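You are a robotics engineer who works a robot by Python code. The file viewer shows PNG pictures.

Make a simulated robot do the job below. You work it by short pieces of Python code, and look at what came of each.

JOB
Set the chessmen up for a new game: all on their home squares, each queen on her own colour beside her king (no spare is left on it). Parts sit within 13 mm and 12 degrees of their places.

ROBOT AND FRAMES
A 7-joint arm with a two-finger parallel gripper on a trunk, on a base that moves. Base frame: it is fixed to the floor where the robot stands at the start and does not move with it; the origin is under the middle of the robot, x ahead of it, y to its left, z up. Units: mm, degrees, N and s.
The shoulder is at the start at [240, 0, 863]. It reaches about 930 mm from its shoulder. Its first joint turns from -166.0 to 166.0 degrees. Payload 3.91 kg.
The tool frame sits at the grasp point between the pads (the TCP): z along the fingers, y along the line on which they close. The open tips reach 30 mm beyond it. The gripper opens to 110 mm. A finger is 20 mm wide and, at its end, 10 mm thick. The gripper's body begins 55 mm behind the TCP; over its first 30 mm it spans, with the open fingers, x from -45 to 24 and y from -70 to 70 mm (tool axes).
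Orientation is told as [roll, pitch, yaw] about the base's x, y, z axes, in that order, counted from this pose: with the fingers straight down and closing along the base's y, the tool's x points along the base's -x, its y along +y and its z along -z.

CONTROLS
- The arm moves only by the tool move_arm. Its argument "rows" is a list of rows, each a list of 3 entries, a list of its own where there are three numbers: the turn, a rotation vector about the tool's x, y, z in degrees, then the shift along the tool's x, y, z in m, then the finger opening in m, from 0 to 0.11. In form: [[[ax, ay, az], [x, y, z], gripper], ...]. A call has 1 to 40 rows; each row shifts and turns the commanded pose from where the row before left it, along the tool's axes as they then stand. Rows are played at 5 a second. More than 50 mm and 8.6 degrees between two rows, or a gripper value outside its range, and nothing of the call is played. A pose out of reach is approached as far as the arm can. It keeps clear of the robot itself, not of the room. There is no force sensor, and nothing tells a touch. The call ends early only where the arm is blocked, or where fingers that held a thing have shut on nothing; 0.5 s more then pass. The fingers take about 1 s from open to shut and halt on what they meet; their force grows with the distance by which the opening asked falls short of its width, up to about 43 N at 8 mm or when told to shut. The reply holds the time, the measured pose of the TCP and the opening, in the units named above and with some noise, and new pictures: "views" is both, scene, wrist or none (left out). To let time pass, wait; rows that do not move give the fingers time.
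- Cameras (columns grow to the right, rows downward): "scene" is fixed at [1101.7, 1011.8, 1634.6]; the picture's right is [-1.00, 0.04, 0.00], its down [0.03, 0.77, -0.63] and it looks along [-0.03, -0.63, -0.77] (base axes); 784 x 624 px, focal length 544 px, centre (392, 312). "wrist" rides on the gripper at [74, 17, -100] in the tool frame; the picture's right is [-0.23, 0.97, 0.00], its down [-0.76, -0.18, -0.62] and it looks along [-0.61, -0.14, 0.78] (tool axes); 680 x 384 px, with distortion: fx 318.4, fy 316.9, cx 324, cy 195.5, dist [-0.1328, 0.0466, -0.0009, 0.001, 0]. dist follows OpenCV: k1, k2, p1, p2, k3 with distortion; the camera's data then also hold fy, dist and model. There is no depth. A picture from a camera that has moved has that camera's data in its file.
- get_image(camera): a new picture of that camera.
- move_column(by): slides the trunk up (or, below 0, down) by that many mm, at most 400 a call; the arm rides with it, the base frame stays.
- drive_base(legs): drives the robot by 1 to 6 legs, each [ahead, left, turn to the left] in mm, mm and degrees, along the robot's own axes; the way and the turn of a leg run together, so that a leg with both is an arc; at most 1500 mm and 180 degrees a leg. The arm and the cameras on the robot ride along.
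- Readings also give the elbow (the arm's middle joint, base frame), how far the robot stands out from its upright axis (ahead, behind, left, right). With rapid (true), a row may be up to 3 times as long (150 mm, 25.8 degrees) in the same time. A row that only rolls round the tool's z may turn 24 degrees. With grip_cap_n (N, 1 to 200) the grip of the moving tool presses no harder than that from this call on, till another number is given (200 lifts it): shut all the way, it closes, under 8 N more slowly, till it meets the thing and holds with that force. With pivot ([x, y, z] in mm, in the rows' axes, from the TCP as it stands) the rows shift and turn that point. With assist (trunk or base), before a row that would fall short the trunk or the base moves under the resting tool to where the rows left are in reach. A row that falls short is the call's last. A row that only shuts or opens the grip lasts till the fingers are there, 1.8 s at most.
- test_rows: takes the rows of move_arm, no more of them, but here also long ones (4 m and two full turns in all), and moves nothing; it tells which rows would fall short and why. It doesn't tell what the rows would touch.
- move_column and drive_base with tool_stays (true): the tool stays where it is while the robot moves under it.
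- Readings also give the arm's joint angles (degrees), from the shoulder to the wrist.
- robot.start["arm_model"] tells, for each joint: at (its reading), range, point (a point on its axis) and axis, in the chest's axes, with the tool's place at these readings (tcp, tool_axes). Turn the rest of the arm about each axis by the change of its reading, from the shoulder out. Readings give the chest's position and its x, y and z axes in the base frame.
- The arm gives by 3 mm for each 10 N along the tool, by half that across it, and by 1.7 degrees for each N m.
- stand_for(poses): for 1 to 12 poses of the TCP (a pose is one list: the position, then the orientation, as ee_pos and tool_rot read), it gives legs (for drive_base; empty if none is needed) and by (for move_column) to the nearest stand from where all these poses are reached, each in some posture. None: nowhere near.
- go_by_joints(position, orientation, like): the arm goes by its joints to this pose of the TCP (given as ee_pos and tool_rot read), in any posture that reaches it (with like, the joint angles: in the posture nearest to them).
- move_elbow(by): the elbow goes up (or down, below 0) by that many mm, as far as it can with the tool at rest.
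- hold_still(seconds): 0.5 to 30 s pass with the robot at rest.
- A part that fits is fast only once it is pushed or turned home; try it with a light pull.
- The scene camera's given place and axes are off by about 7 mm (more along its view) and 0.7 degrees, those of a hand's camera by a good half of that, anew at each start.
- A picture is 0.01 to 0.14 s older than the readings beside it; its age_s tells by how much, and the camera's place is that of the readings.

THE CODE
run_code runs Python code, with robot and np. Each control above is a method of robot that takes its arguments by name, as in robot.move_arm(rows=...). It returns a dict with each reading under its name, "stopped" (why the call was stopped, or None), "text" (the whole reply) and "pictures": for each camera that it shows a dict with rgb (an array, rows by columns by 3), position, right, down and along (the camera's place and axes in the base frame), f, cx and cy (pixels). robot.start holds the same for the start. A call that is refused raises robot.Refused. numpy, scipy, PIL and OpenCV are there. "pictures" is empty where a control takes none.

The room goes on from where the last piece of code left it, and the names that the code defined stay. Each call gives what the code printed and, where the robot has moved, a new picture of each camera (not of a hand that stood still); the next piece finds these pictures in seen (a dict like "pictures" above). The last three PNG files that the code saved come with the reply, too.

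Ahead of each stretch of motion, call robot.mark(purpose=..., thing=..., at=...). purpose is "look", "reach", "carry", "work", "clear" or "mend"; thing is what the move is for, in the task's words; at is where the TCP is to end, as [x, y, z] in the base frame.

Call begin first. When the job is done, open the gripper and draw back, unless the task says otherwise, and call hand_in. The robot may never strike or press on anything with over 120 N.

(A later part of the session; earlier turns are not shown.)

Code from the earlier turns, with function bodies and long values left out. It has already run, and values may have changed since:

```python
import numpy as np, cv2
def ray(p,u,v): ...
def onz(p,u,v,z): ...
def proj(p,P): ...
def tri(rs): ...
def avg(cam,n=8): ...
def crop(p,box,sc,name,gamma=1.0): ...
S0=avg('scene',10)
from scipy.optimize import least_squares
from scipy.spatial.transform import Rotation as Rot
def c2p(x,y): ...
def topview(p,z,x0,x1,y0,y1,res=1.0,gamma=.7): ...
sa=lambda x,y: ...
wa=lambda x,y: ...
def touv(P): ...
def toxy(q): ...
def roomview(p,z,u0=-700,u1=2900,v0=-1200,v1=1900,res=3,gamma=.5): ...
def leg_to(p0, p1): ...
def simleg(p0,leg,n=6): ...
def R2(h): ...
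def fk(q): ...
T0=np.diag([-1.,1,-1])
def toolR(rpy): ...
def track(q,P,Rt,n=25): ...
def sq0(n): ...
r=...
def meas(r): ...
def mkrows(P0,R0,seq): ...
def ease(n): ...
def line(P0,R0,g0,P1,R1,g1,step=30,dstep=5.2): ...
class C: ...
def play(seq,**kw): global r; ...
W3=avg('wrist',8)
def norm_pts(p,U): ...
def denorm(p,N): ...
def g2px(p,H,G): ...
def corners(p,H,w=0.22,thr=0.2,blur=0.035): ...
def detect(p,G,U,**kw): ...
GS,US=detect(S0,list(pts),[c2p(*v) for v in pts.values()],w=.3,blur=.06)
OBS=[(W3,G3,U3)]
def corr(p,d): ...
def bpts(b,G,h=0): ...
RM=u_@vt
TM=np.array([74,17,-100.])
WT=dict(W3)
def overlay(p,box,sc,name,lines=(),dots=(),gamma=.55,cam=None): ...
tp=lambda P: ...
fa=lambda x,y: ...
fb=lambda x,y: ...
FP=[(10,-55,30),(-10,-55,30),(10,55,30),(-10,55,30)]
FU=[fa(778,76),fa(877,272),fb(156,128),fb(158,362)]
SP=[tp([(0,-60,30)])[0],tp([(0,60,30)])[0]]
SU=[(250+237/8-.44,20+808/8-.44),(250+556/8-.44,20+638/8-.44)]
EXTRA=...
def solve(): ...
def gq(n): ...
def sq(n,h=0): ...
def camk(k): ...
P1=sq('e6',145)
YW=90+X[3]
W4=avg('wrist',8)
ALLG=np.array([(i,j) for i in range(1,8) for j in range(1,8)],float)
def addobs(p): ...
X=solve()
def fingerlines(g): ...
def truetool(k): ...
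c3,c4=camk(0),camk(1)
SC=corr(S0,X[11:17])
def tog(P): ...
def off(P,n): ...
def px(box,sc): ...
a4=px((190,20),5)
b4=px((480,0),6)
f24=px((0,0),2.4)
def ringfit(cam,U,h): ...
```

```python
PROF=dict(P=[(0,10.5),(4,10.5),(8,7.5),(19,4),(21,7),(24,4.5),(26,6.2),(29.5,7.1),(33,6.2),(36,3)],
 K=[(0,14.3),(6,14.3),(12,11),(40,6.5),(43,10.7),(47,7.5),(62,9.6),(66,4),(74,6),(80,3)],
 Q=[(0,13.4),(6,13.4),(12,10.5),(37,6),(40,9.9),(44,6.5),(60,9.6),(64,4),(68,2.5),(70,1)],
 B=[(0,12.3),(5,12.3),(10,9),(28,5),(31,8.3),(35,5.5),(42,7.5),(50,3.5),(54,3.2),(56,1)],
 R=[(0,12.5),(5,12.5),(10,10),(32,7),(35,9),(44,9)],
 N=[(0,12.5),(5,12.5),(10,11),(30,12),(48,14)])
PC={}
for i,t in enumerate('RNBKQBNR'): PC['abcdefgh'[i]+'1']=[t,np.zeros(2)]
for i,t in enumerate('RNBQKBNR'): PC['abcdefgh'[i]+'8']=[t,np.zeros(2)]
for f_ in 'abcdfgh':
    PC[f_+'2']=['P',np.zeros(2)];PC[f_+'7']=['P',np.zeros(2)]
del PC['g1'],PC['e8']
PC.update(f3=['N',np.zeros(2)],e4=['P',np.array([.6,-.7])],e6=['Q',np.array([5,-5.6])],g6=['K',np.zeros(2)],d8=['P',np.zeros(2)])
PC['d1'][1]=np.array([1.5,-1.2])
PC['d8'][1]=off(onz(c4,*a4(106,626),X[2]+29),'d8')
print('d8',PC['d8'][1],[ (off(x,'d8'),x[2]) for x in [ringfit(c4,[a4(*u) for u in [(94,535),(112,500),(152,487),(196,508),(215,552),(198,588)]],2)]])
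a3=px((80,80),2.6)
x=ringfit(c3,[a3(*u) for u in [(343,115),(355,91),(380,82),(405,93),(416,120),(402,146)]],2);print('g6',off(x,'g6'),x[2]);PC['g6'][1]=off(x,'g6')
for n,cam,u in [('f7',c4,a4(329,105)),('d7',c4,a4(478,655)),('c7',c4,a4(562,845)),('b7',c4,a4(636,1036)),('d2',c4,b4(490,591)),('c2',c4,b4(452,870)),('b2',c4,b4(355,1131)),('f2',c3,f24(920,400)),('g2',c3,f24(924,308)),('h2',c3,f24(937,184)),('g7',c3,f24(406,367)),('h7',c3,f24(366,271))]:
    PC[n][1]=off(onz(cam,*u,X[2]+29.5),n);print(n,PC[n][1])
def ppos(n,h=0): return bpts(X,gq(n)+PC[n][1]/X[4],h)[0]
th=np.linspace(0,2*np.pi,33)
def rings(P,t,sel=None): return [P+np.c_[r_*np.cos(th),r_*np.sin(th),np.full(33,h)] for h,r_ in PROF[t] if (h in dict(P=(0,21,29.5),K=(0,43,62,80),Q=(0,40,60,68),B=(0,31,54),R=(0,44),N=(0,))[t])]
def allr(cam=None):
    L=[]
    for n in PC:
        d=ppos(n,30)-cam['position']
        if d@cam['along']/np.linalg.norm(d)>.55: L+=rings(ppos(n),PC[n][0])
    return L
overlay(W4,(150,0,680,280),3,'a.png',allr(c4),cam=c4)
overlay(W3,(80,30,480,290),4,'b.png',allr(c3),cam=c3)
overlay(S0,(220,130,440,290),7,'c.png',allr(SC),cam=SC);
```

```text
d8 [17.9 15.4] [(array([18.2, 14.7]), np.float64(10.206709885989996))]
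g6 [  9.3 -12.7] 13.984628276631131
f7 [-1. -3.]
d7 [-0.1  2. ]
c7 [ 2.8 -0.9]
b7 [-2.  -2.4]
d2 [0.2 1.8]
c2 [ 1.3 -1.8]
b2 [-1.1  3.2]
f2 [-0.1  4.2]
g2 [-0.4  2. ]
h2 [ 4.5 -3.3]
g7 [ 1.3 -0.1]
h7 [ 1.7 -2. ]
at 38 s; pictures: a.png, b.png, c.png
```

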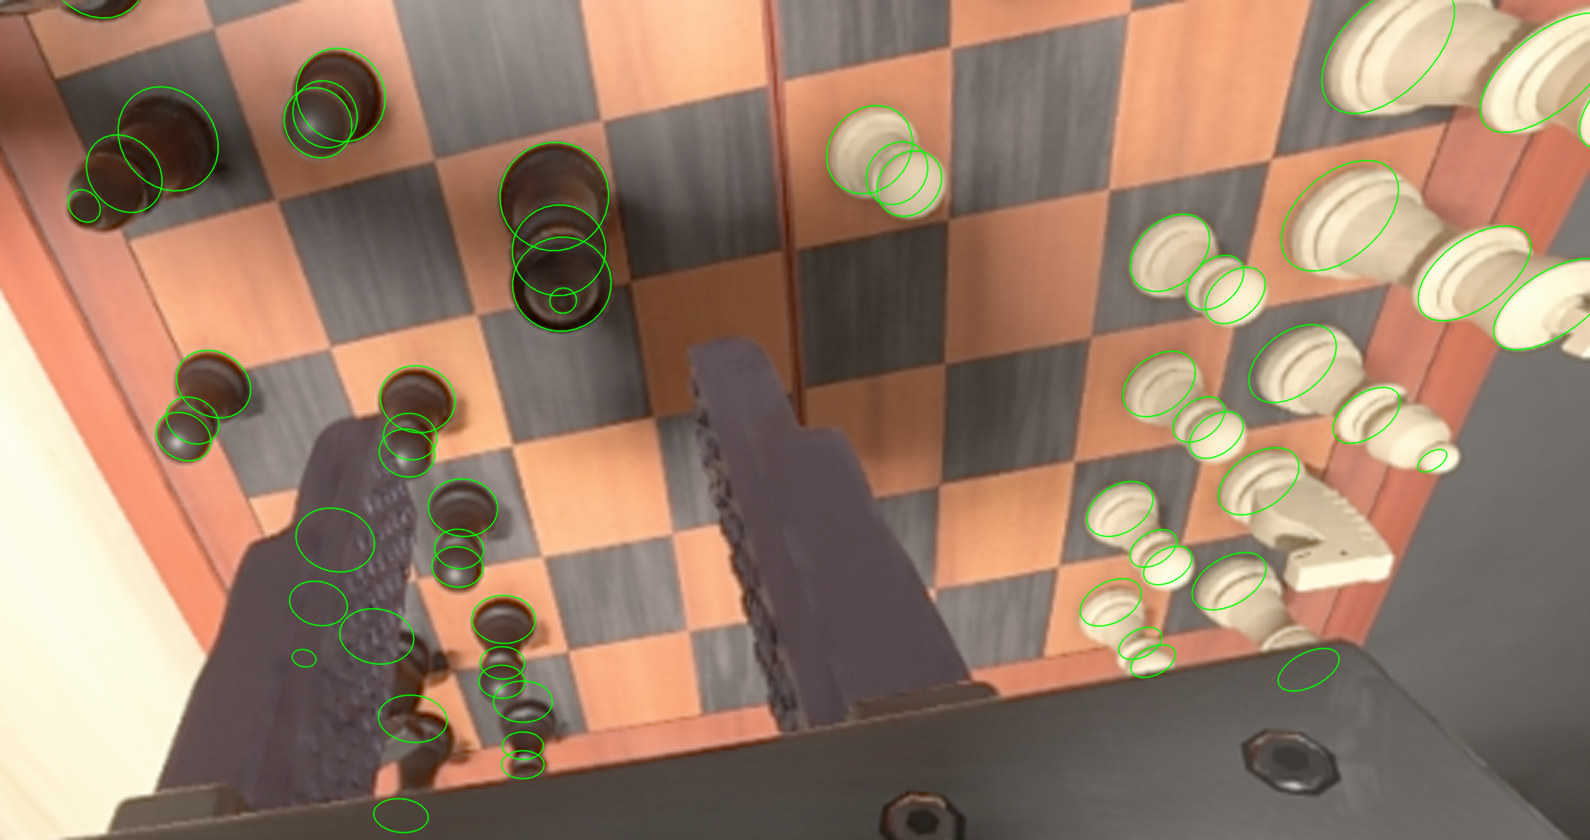

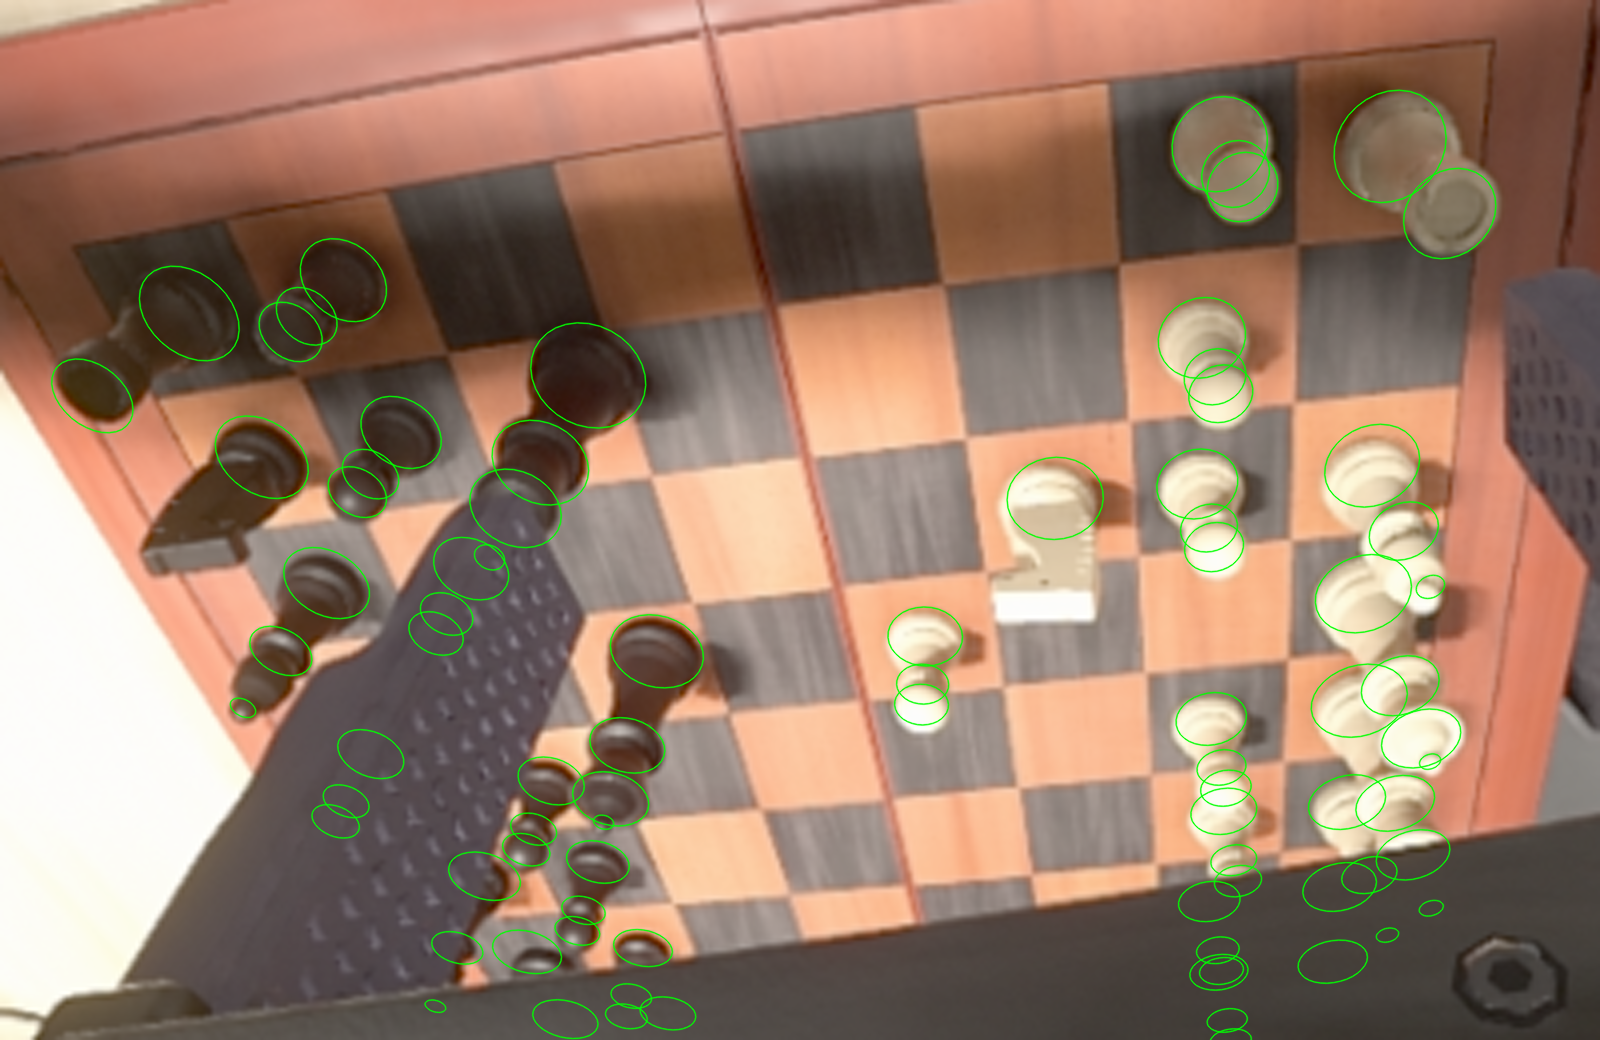

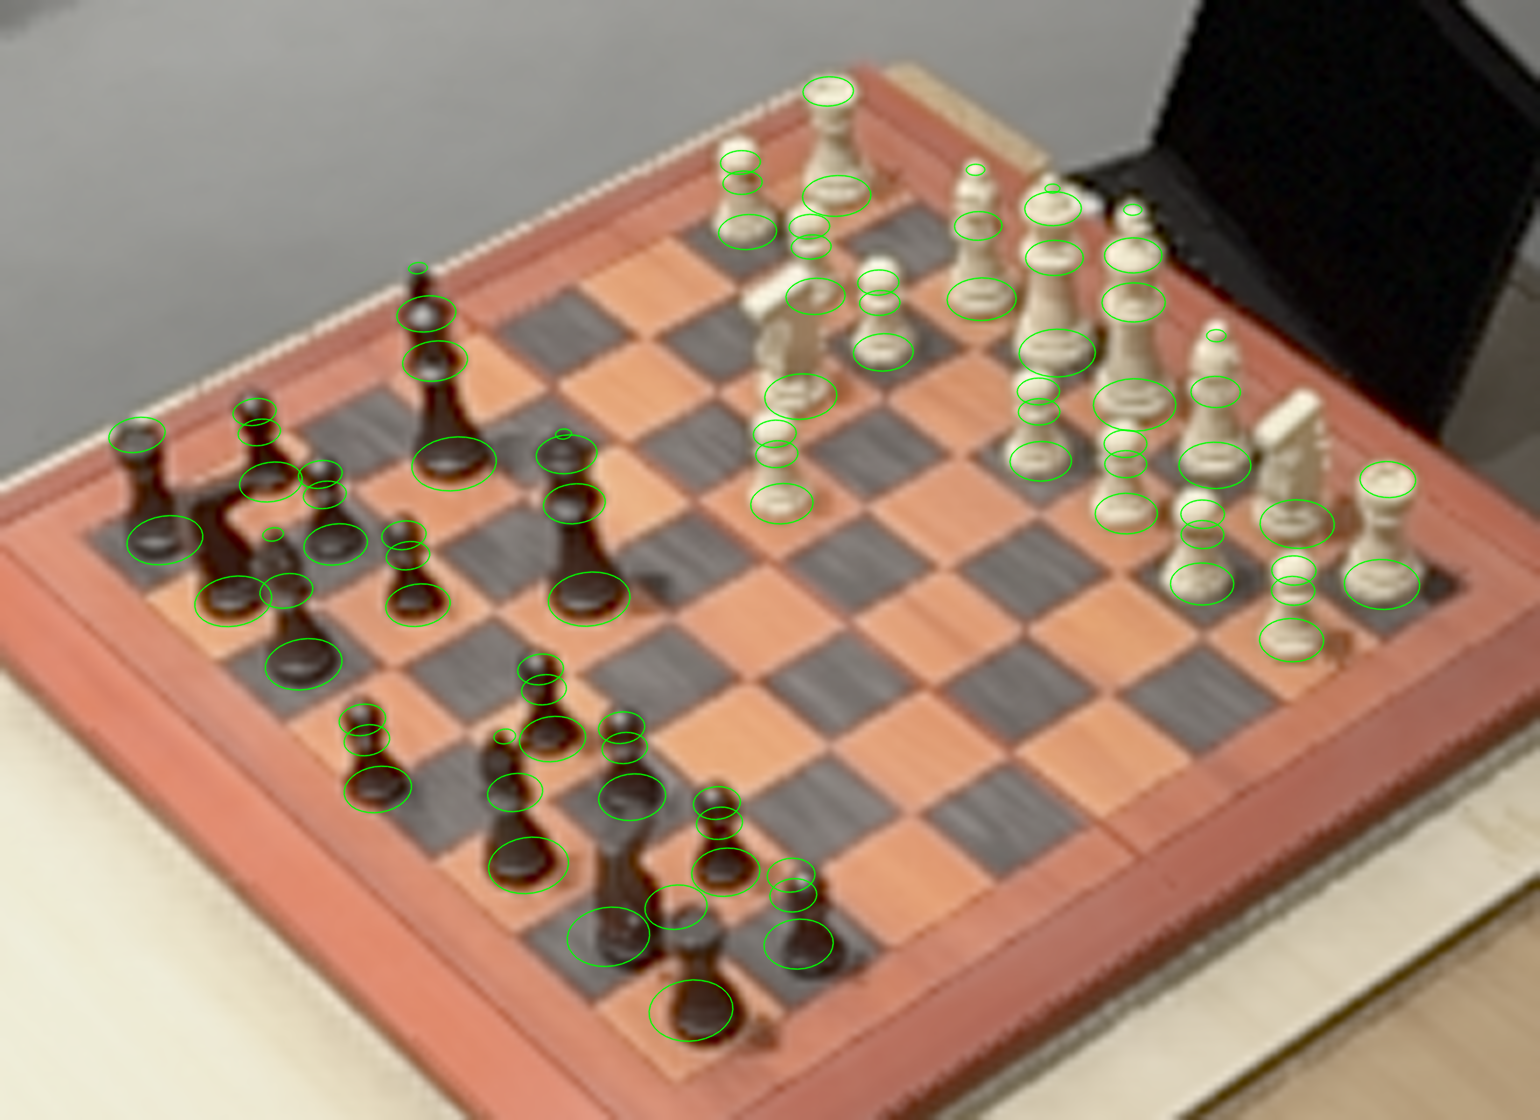

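```python
PC['f1'][1]=np.array([-3.,0]);PC['e1'][1]=np.array([1.,0]);PC['f3'][1]=np.array([0.5,1.5]);PC['b8'][1]=np.array([-6.,-4]);PC['a7'][1]=np.array([-6.,-2])
GH=dict(P=44,Q=63,K=65,N=56);GO=dict(P=27,Q=34,K=35,N=22)
def surf(P,t):
    pr=np.array(PROF[t],float);hs=np.unique(np.r_[np.arange(0,pr[-1,0],4),pr[:,0]]);rs=np.interp(hs,pr[:,0],pr[:,1])
    a=th[:-1:2]
    return (P+np.stack([rs[:,None]*np.cos(a),rs[:,None]*np.sin(a),hs[:,None]+0*a],-1)).reshape(-1,3)
def boxd(Q,lo,hi): return np.linalg.norm(np.maximum(np.maximum(np.array(lo)-Q,Q-np.array(hi)),0),axis=1).min()
def clear(seq,skip=(),held=None):
    best=(99,None);bh=(99,None);S={n:surf(ppos(n),PC[n][0]) for n in PC if n not in skip}
    full=[(C.P,C.R,C.g)]+list(seq)
    for k in range(1,len(full)):
        for a in (.33,.66,1):
            P=full[k-1][0]*(1-a)+full[k][0]*a;R=full[k][1];g=max(f[2] for f in full[max(0,k-4):k+1]);g=max(g,22 if held in('K','Q') else 14)
            for n,s in S.items():
                if np.linalg.norm(ppos(n)[:2]-P[:2])>110: continue
                Q=(s-P)@R;Q[:,1]=np.abs(Q[:,1])
                d=min(boxd(Q,(-10,g/2,5),(10,g/2+10,30)),boxd(Q,(-10,g/2,-45),(10,g/2+15,5)),boxd(Q,(-14,g/2-3,-55),(14,g/2+20,-42)),boxd(Q,(-45,0,-120),(24,70,-55)))
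                if d<best[0]: best=(round(d,1),n,k)
                if held:
                    B=P-[0,0,GH[held]];pr=np.array(PROF[held],float);h=s[:,2]-B[2];hc=np.clip(h,0,pr[-1,0])
                    dr=np.maximum(np.linalg.norm(s[:,:2]-B[:2],axis=1)-np.interp(hc,pr[:,0],pr[:,1]),0);d=np.hypot(dr,h-hc).min()
                    if d<bh[0]: bh=(round(d,1),n,k)
    print('clearance hand',best,'held',bh if held else '-');return min(best[0],bh[0])
def path(pts,R1,g,rad=25,vmax=36,v0=8,v1=4,acc=9,g0=None):
    pts=[C.P]+[np.array(p,float) for p in pts];D=[pts[0]]
    for i in range(1,len(pts)-1):
        a,b,c=pts[i-1:i+2];la=np.linalg.norm(b-a);lc=np.linalg.norm(c-b)
        ra=min(rad,la*(.5 if i>1 else .8));rc=min(rad,lc*(.5 if i<len(pts)-2 else .6))
        p=b+(a-b)*ra/la;q=b+(c-b)*rc/lc
        D+=[(1-t)**2*p+2*t*(1-t)*b+t*t*q for t in np.linspace(0,1,12)]
    D=np.array(D+[pts[-1]]);s=np.r_[0,np.cumsum(np.linalg.norm(np.diff(D,axis=0),axis=1)+1e-9)]
    ss=np.linspace(0,s[-1],400);D=np.stack([np.interp(ss,s,D[:,i]) for i in range(3)],1)
    hz=np.r_[0,np.cumsum(np.linalg.norm(np.diff(D[:,:2],axis=0),axis=1))];hz=hz/hz[-1] if hz[-1]>8 else ss/ss[-1]
    rv=Rot.from_matrix(R1@C.R.T).as_rotvec();ang=np.degrees(np.linalg.norm(rv))
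    v=np.minimum(vmax,np.minimum(np.sqrt(v0**2+2*acc*ss),np.sqrt(v1**2+2*acc*.6*(ss[-1]-ss))))
    dt=np.maximum(np.diff(ss)/v[1:],np.diff(hz)*ang/8.2);T=np.r_[0,np.cumsum(dt)];n=int(np.ceil(T[-1]))
    out=[]
    for t in np.arange(1,n+1)/n*T[-1]:
        a=np.interp(t,T,hz)
        out.append((np.array([np.interp(t,T,D[:,i]) for i in range(3)]),Rot.from_rotvec(rv*a).as_matrix()@C.R,g if (g0 is None or a>0.02) else g0))
    return out
def camtool(p):
    R=np.c_[p['right'],p['down'],p['along']];u,_,vt=np.linalg.svd(R);R=u@vt@RM.T
    return p['position']-R@TM,R
def look(name='a.png',box=(130,0,560,290),sc=3.5,extra=(),gamma=.55):
    global X,W
    W=avg('wrist',5)
    try:
        addobs(W);X=solve();cam=camk(len(OBS)-1);P,R=truetool(len(OBS)-1)
    except Exception as e:
        print('no grid',e);cam=corr(W,X[5:11]);P,R=camtool(W)
    print('tool',P,'cam-reading',camtool(W)[0],'cmd',C.P,'rpy',Rot.from_matrix(R@T0).as_euler('xyz',degrees=True))
    C.P,C.R=P,R;C.cam=cam
    overlay(W,box,sc,name,allr(cam)+list(extra),cam=cam,gamma=gamma)
C.P,C.R=truetool(1)
YW=90+X[3];RV=toolR([0,0,YW])
tgt=ppos('d8',GH['P'])
seq=path([ppos('d8',112),tgt],RV,GO['P'],rad=35)
print(robot.test_rows(rows=mkrows(C.P,C.R,seq))['text'])
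if clear(seq)>5:
    robot.mark(purpose='reach',thing='black pawn',at=[*map(float,tgt)])
    play(seq);look();print(tgt)
```

```text
every row is in reach
clearance hand (np.float64(6.4), 'd8', 8) held -
rows 9 t 40.0 stopped None pos [1322.4  136.4  840.3] err [-0.1  1.6  0.9] rot [-0.2, 0.2, 129.9] gap 27.3 
  q [87.1, 88.3, -90.9, 98.2, -91.9, 89.5, -133.8] elbow [1018. 1336.] 1052.1 chest z 1062.2
5 5 rms 0.12
board [1202.89   29.92  796.14   40.15   40.99] [0.62 0.59 0.94 0.14 0.13]
wrist [-2.6   0.64  7.73  0.04 -0.15 -0.01] [0.37 0.32 0.55 0.08 0.11 0.12]
scene [ 0.15  1.81  1.24 -0.42  0.26 -0.33] rms 0.49782554324383826 [array([-0.21, -0.56,  0.75,  0.62,  0.12, -1.15, -0.6 ,  1.28]), array([ 0.09, -0.06, -0.34,  0.08])]
tool [1321.81  134.76  840.18] cam-reading [1321.71  134.75  840.87] cmd [1322.49  134.81  839.38] rpy [ -0.19   0.2  129.81]
[1322.49  134.81  839.38]
at 40 s; pictures: scene, wrist, a.png
```

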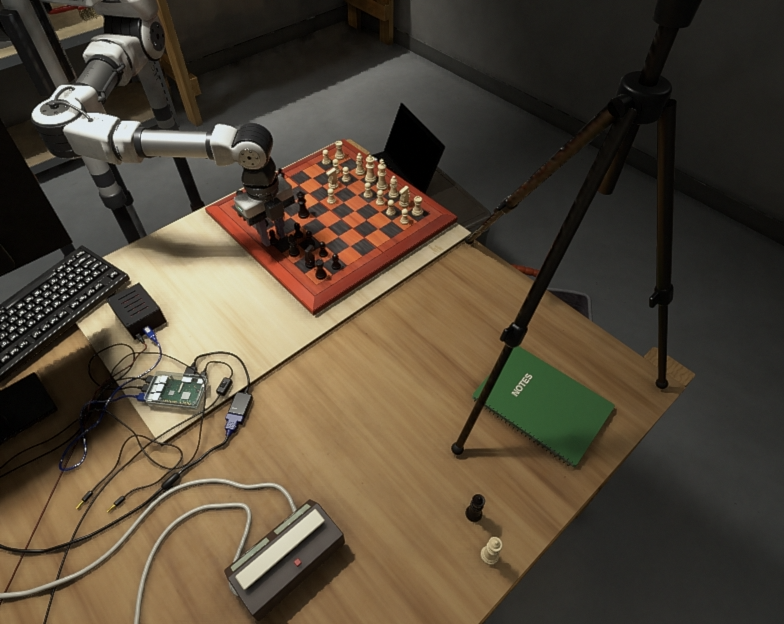

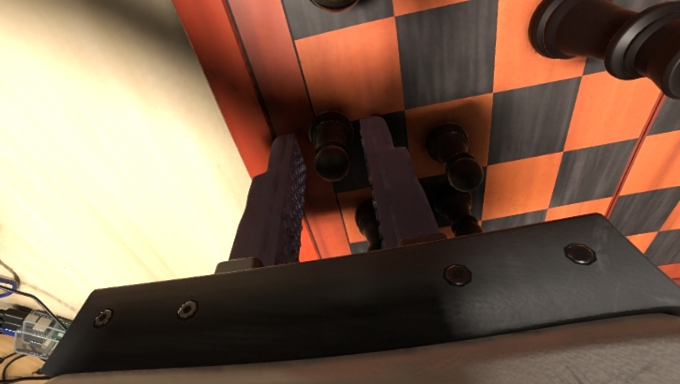

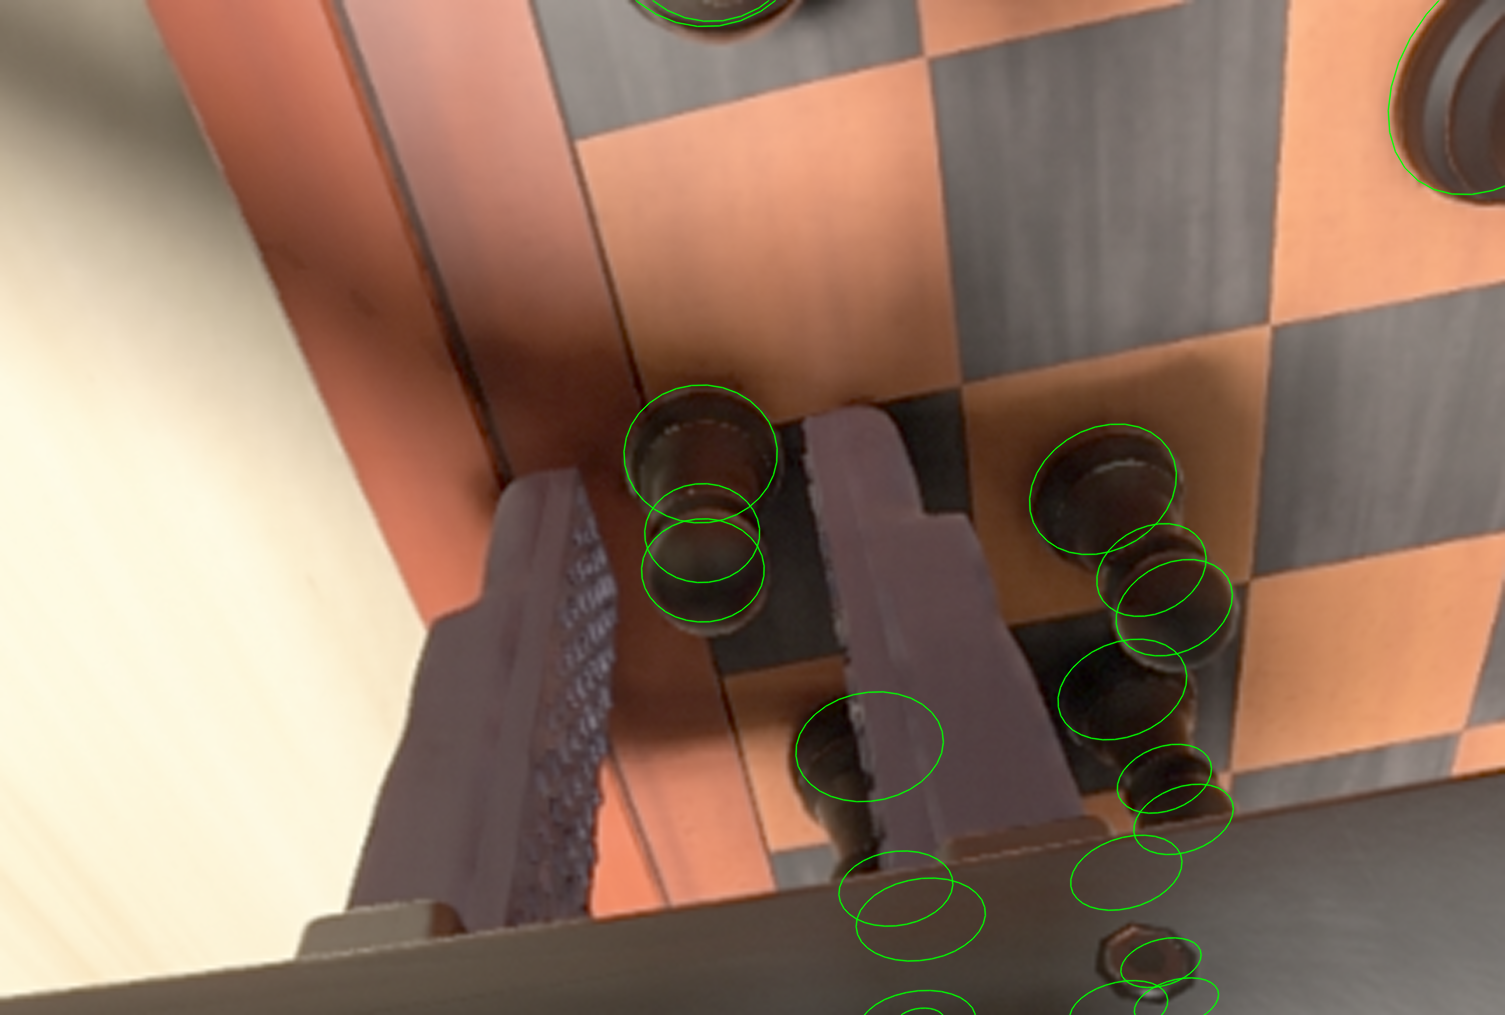

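```python
def grip(n,cap=15):
    C.src=n;C.t=PC[n][0];C.rel=C.R.T@(ppos(n)-C.P);C.rel[1]=0;C.h=C.P[2]-X[2]
    play([(C.P,C.R,0)],grip_cap_n=cap);print('held rel',C.rel)
    return r['finger_gap']
def carry(dst,thing,lift,R1=None,via=(),o=(0,0),minc=4):
    R1=RV if R1 is None else R1
    B=bpts(X,gq(dst)+np.array(o)/X[4])[0];tgt=B-R1@C.rel;tgt[2]=X[2]+C.h-0.2
    up=np.array([0,0,lift])
    seq=path([C.P+up]+[bpts(X,np.array(v,float),C.h+lift)[0] for v in via]+[tgt+up,tgt],R1,0,rad=22,vmax=30,v0=5,v1=2,acc=8)
    if clear(seq,skip=[C.src],held=C.t)<minc: print('NOT MOVED');return False
    robot.mark(purpose='carry',thing=thing,at=[*map(float,tgt)])
    play(seq);del PC[C.src];PC[dst]=[C.t,np.array(o,float)];C.dst=dst;return True
g=grip('d8')
if 9<g<17:
    carry('e7','black pawn',25);look()
```

```text
rows 1 t 41.8 stopped None pos [1322.3  136.4  840.3] err [0.5 1.6 0.1] rot [-0.1, -0.2, 129.9] gap 13.8 
  q [87.3, 88.2, -90.8, 98.3, -91.9, 89.3, -133.8] elbow [1018. 1336.] 1052.1 chest z 1062.2
held rel [ 0.72  0.   44.04]
clearance hand (np.float64(14.7), 'e6', 8) held (np.float64(19.3), 'd7', 4)
rows 8 t 43.7 stopped None pos [1295.7   81.3  840.9] err [1.7 0.4 0.9] rot [0.3, -0.6, 130.4] gap 13.8 
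  q [84.0, 88.2, -90.6, 104.1, -92.1, 89.3, -125.4] elbow [1001. 1322.] 1049.2 chest z 1061.1
5 5 rms 0.21
board [1202.82   30.24  796.36   40.15   41.  ] [0.57 0.53 0.86 0.14 0.12]
wrist [-2.77  0.61  7.72  0.03 -0.09  0.03] [0.35 0.32 0.55 0.08 0.11 0.12]
scene [ 0.36  1.97  0.59 -0.42  0.25 -0.34] rms 0.6470859275976826 [array([-0.2 , -0.49,  0.76,  0.68,  0.11, -1.19, -0.61,  1.21]), array([ 0.11, -0.03, -0.34,  0.12])]
tool [1294.94   81.01  839.93] cam-reading [1294.95   81.93  840.37] cmd [1293.98   80.87  839.98] rpy [  0.31  -0.4  130.43]
at 44 s; pictures: scene, wrist, a.png
```

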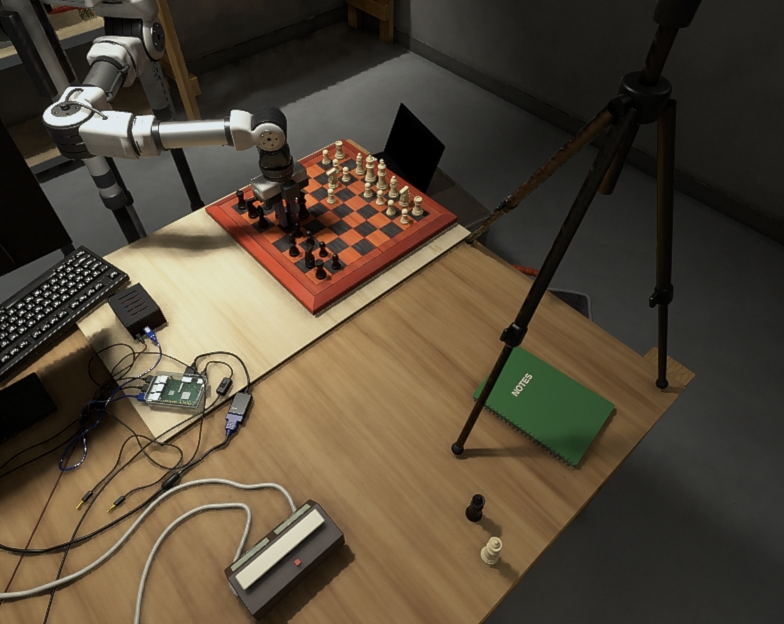

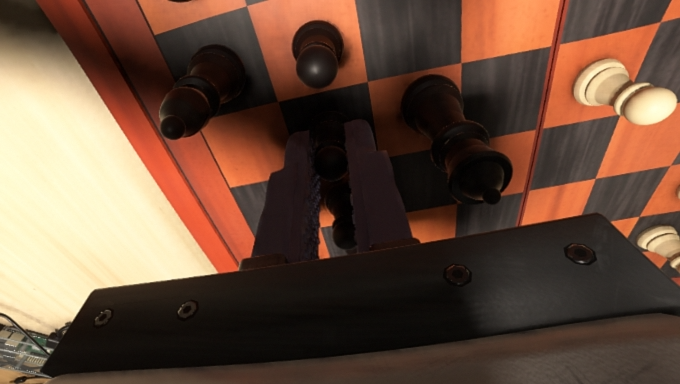

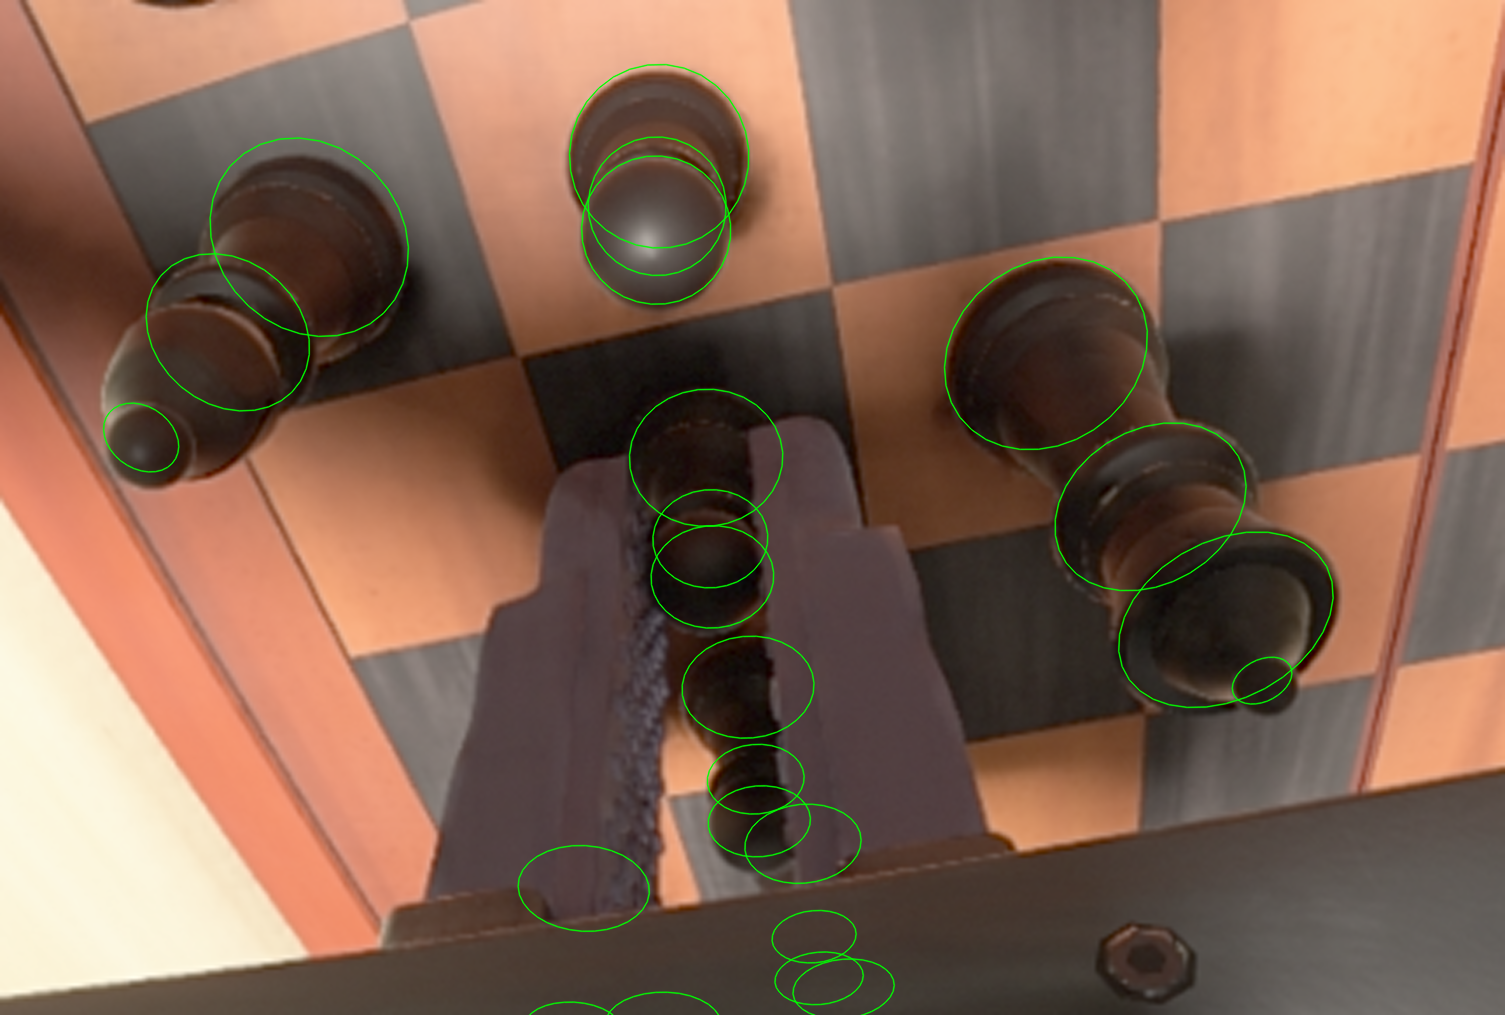

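```python
def blendR(Ra,Rb,a): return Rot.from_rotvec(Rot.from_matrix(Rb@Ra.T).as_rotvec()*a).as_matrix()@Ra
C.R=blendR(RV,C.R,.5);C.P=(C.P+np.array([1293.98,80.87,839.98]))/2
_look=look
def look(**kw):
    P,R=C.P.copy(),C.R.copy();_look(**kw)
    C.Pm,C.Rm=C.P,C.R
    C.P=P+.4*(C.Pm-P);C.R=blendR(R,C.Rm,.3)
GR=dict(P=25,Q=31,K=32,N=21)
def release(thing):
    robot.mark(purpose='clear',thing=thing,at=[*map(float,C.P)])
    play([(C.P,C.R,GR[C.t])])
def reach(n,thing,h=128,R1=None,minc=4,tgt=None):
    R1=RV if R1 is None else R1;t=PC[n][0]
    tgt=ppos(n,GH[t]) if tgt is None else tgt
    seq=path([np.r_[C.P[:2],X[2]+h],np.r_[tgt[:2],X[2]+h],tgt],R1,GO[t],rad=22,g0=C.g)
    tr=robot.test_rows(rows=mkrows(C.P,C.R,seq))['text'];print(tr)
    if clear(seq)<minc or 'every row' not in tr: print('NOT MOVED');return False
    robot.mark(purpose='reach',thing=thing,at=[*map(float,tgt)])
    play(seq);return True
release('black pawn')
if r['finger_gap']>21 and reach('e6','black queen'): look()
```

```text
rows 1 t 44.5 stopped None pos [1295.4   81.3  840.9] err [0.9 0.4 0.9] rot [0.3, -0.6, 130.4] gap 24.7 
  q [84.0, 88.2, -90.7, 104.0, -92.1, 89.3, -125.3] elbow [1001. 1322.] 1049.2 chest z 1061.1
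every row is in reach
clearance hand (np.float64(5.3), 'e7', 1) held -
rows 9 t 46.8 stopped None pos [1261.5   46.9  860. ] err [-0.5  0.1  0.6] rot [0.4, 0.0, 129.9] gap 33.7 
  q [78.4, 90.4, -89.6, 103.6, -89.4, 90.1, -119.7] elbow [ 980. 1294.] 1060.0 chest z 1061.1
7 7 rms 0.05
board [1202.64   30.2   796.21   40.16   41.02] [0.54 0.5  0.81 0.14 0.12]
wrist [-2.78  0.71  7.72  0.07 -0.09  0.01] [0.34 0.3  0.55 0.07 0.1  0.12]
scene [ 0.55  2.08  0.32 -0.42  0.26 -0.35] rms 0.6265135717586799 [array([-0.19, -0.54,  0.76,  0.65,  0.12, -1.17, -0.61,  1.25]), array([ 0.05, -0.06, -0.4 ,  0.1 ])]
tool [1261.71   47.26  859.29] cam-reading [1261.11   47.18  859.09] cmd [1262.     46.8   859.36] rpy [  0.3    0.05 129.96]
at 47 s; pictures: scene, wrist, a.png
```

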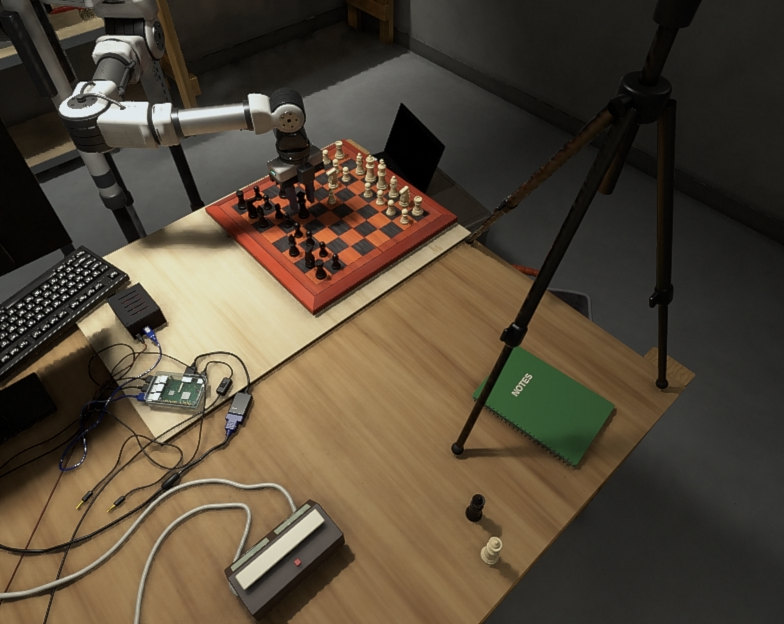

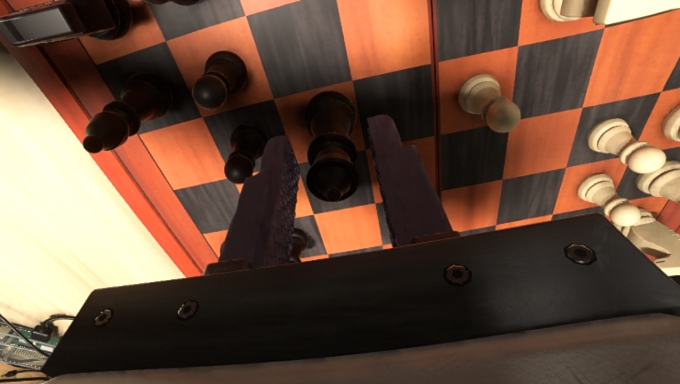

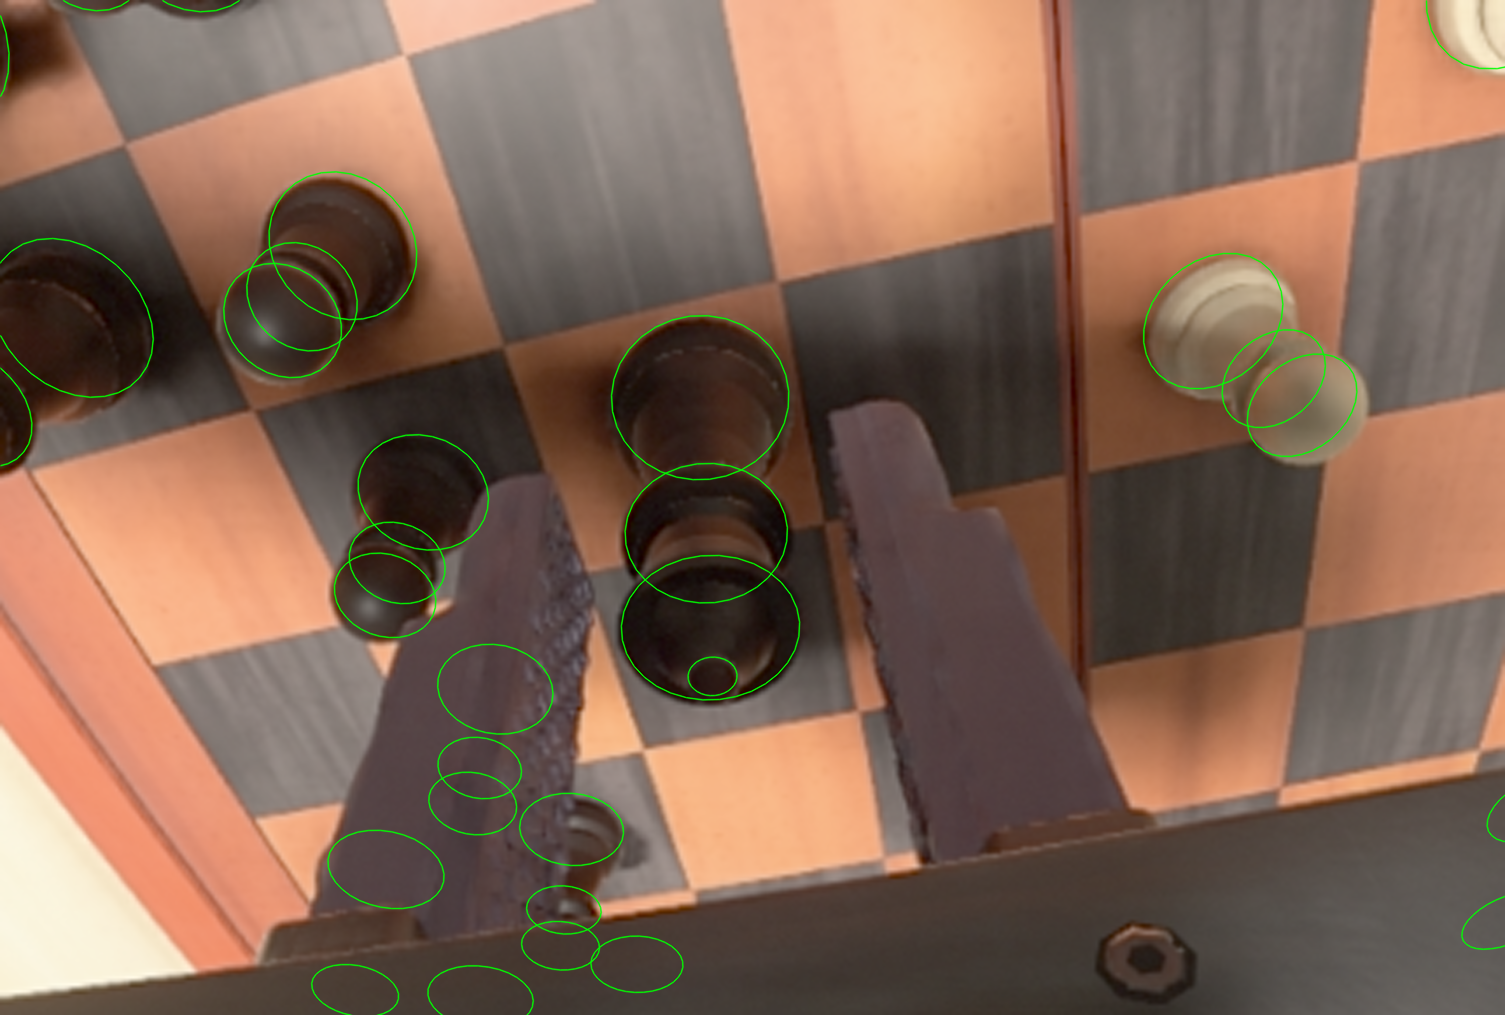

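```python
PC['f8'][1]=np.array([-2.,0.5]);PC['c8'][1]=np.array([-1.,1.5])
g=grip('e6')
if 15<g<23:
    if carry('d8','black queen',60): look()
```

```text
rows 1 t 48.5 stopped None pos [1261.5   47.1  860. ] err [-0.4  0.1  0.7] rot [0.4, 0.0, 129.9] gap 19.1 
  q [78.4, 90.4, -89.5, 103.6, -89.4, 90.1, -119.7] elbow [ 980. 1294.] 1060.0 chest z 1061.1
held rel [ 0.12  0.   63.12]
clearance hand (np.float64(11.5), 'd7', 11) held (np.float64(15.2), 'd7', 11)
rows 11 t 51.1 stopped None pos [1299.4  140.1  859.9] err [0.3 1.6 0.8] rot [0.0, -0.1, 129.9] gap 19.1 
  q [83.7, 89.3, -89.0, 94.6, -90.8, 90.9, -134.0] elbow [1000. 1322.] 1056.3 chest z 1063.0
11 11 rms 0.22
board [1202.59   30.34  796.19   40.16   41.04] [0.52 0.46 0.77 0.13 0.11]
wrist [-2.79  0.72  7.72  0.07 -0.09  0.01] [0.32 0.29 0.55 0.06 0.09 0.11]
scene [ 0.68  2.32 -0.47 -0.42  0.26 -0.35] rms 0.6571277807552622 [array([-0.19, -0.53,  0.76,  0.66,  0.12, -1.17, -0.61,  1.24]), array([ 0.06, -0.05, -0.42,  0.12])]
tool [1299.67  138.67  859.2 ] cam-reading [1299.74  139.19  859.6 ] cmd [1299.06  138.54  859.13] rpy [ -0.01  -0.2  129.92]
at 51 s; pictures: scene, wrist, a.png
```

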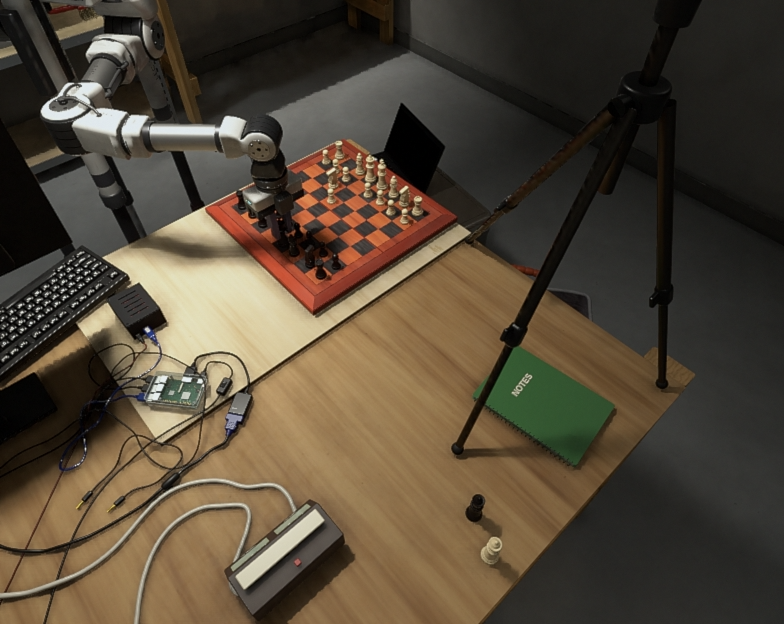

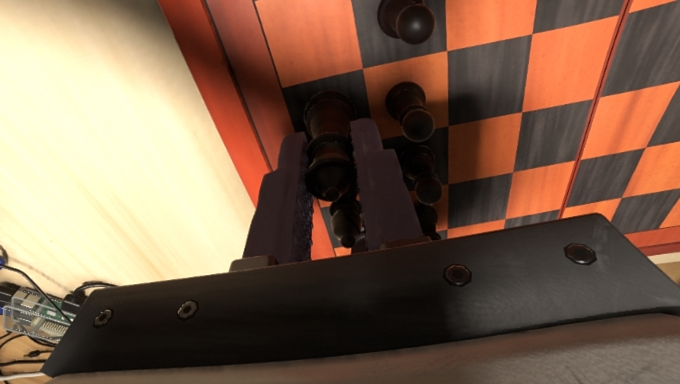

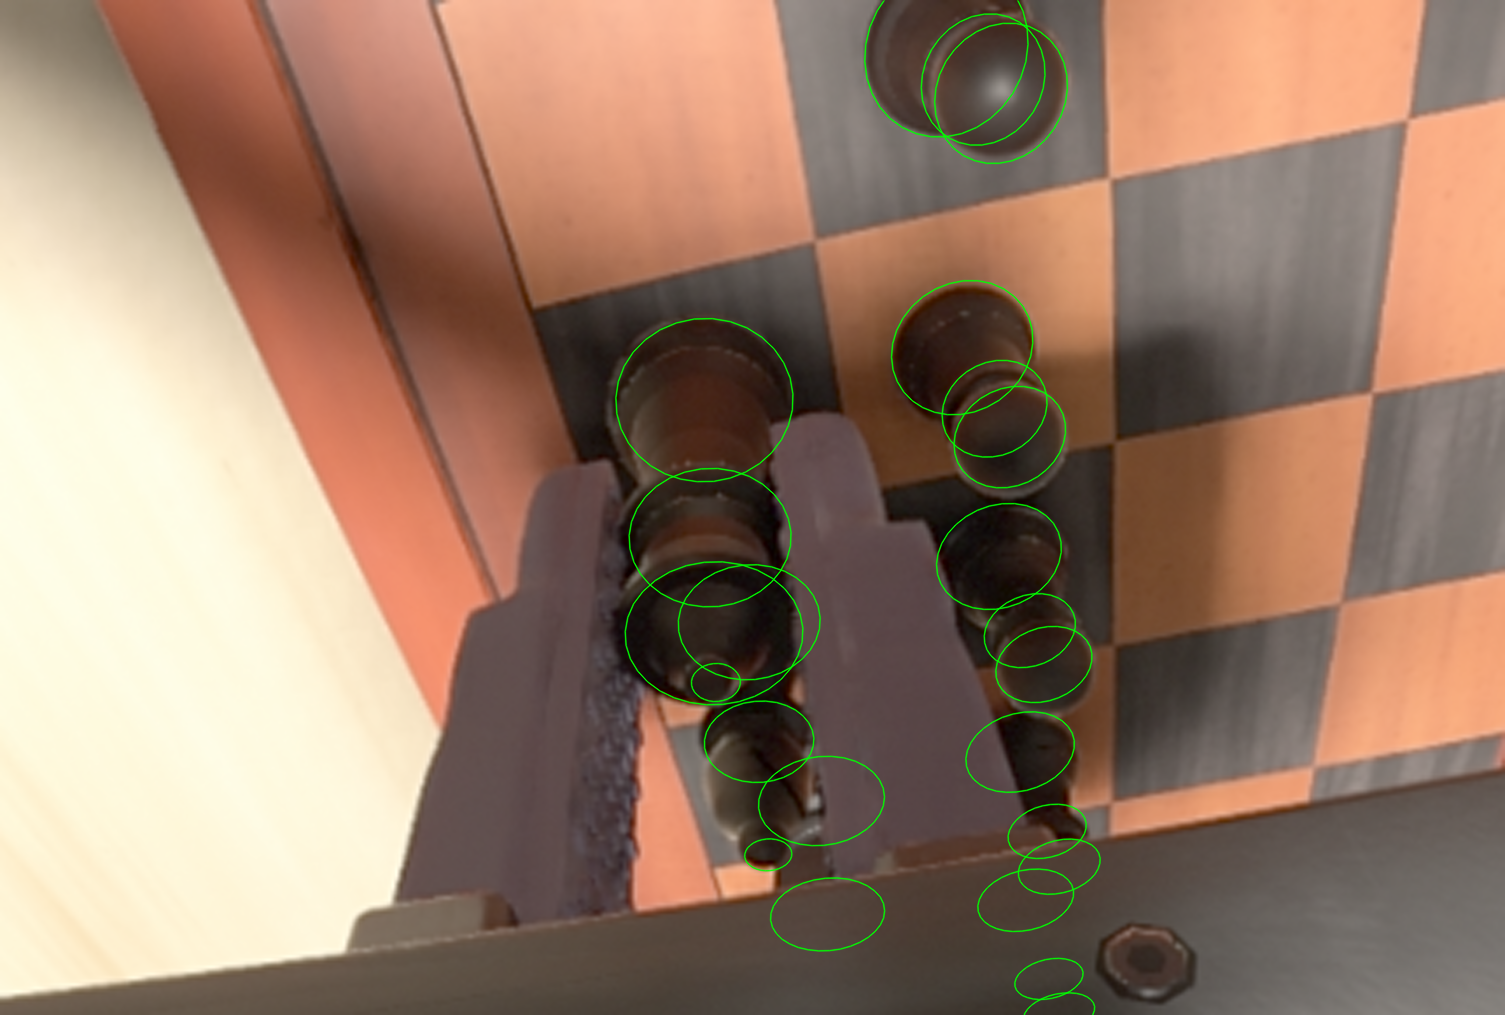

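```python
release('black queen')
if r['finger_gap']>27 and reach('g6','black king',h=135): look()
```

```text
rows 1 t 51.8 stopped None pos [1299.5  140.1  859.8] err [0.2 1.5 0.6] rot [-0.1, -0.1, 129.9] gap 31.0 
  q [83.8, 89.3, -89.0, 94.6, -90.8, 90.9, -134.0] elbow [1000. 1322.] 1056.3 chest z 1062.9
every row is in reach
clearance hand (np.float64(5.6), 'd8', 1) held -
rows 12 t 54.7 stopped None pos [1311.8  -22.8  863.1] err [-0.3  0.9  1.9] rot [-0.1, -0.2, 129.9] gap 34.9 
  q [84.3, 90.4, -89.3, 121.1, -89.6, 90.3, -108.1] elbow [1005. 1327.] 1064.3 chest z 1061.8
7 6 rms 0.32
board [1202.67   30.4   796.36   40.16   41.01] [0.5  0.46 0.75 0.13 0.11]
wrist [-2.8   0.72  7.71  0.07 -0.08 -0.  ] [0.32 0.29 0.55 0.06 0.09 0.11]
scene [ 0.59  2.11  0.2  -0.42  0.25 -0.35] rms 0.6465950888055706 [array([-0.18, -0.56,  0.76,  0.63,  0.12, -1.14, -0.61,  1.27]), array([ 0.08, -0.06, -0.38,  0.11])]
tool [1312.31  -23.15  861.55] cam-reading [1312.29  -22.6   861.78] cmd [1312.1   -23.67  861.19] rpy [  0.07  -0.22 129.96]
at 55 s; pictures: scene, wrist, a.png
```

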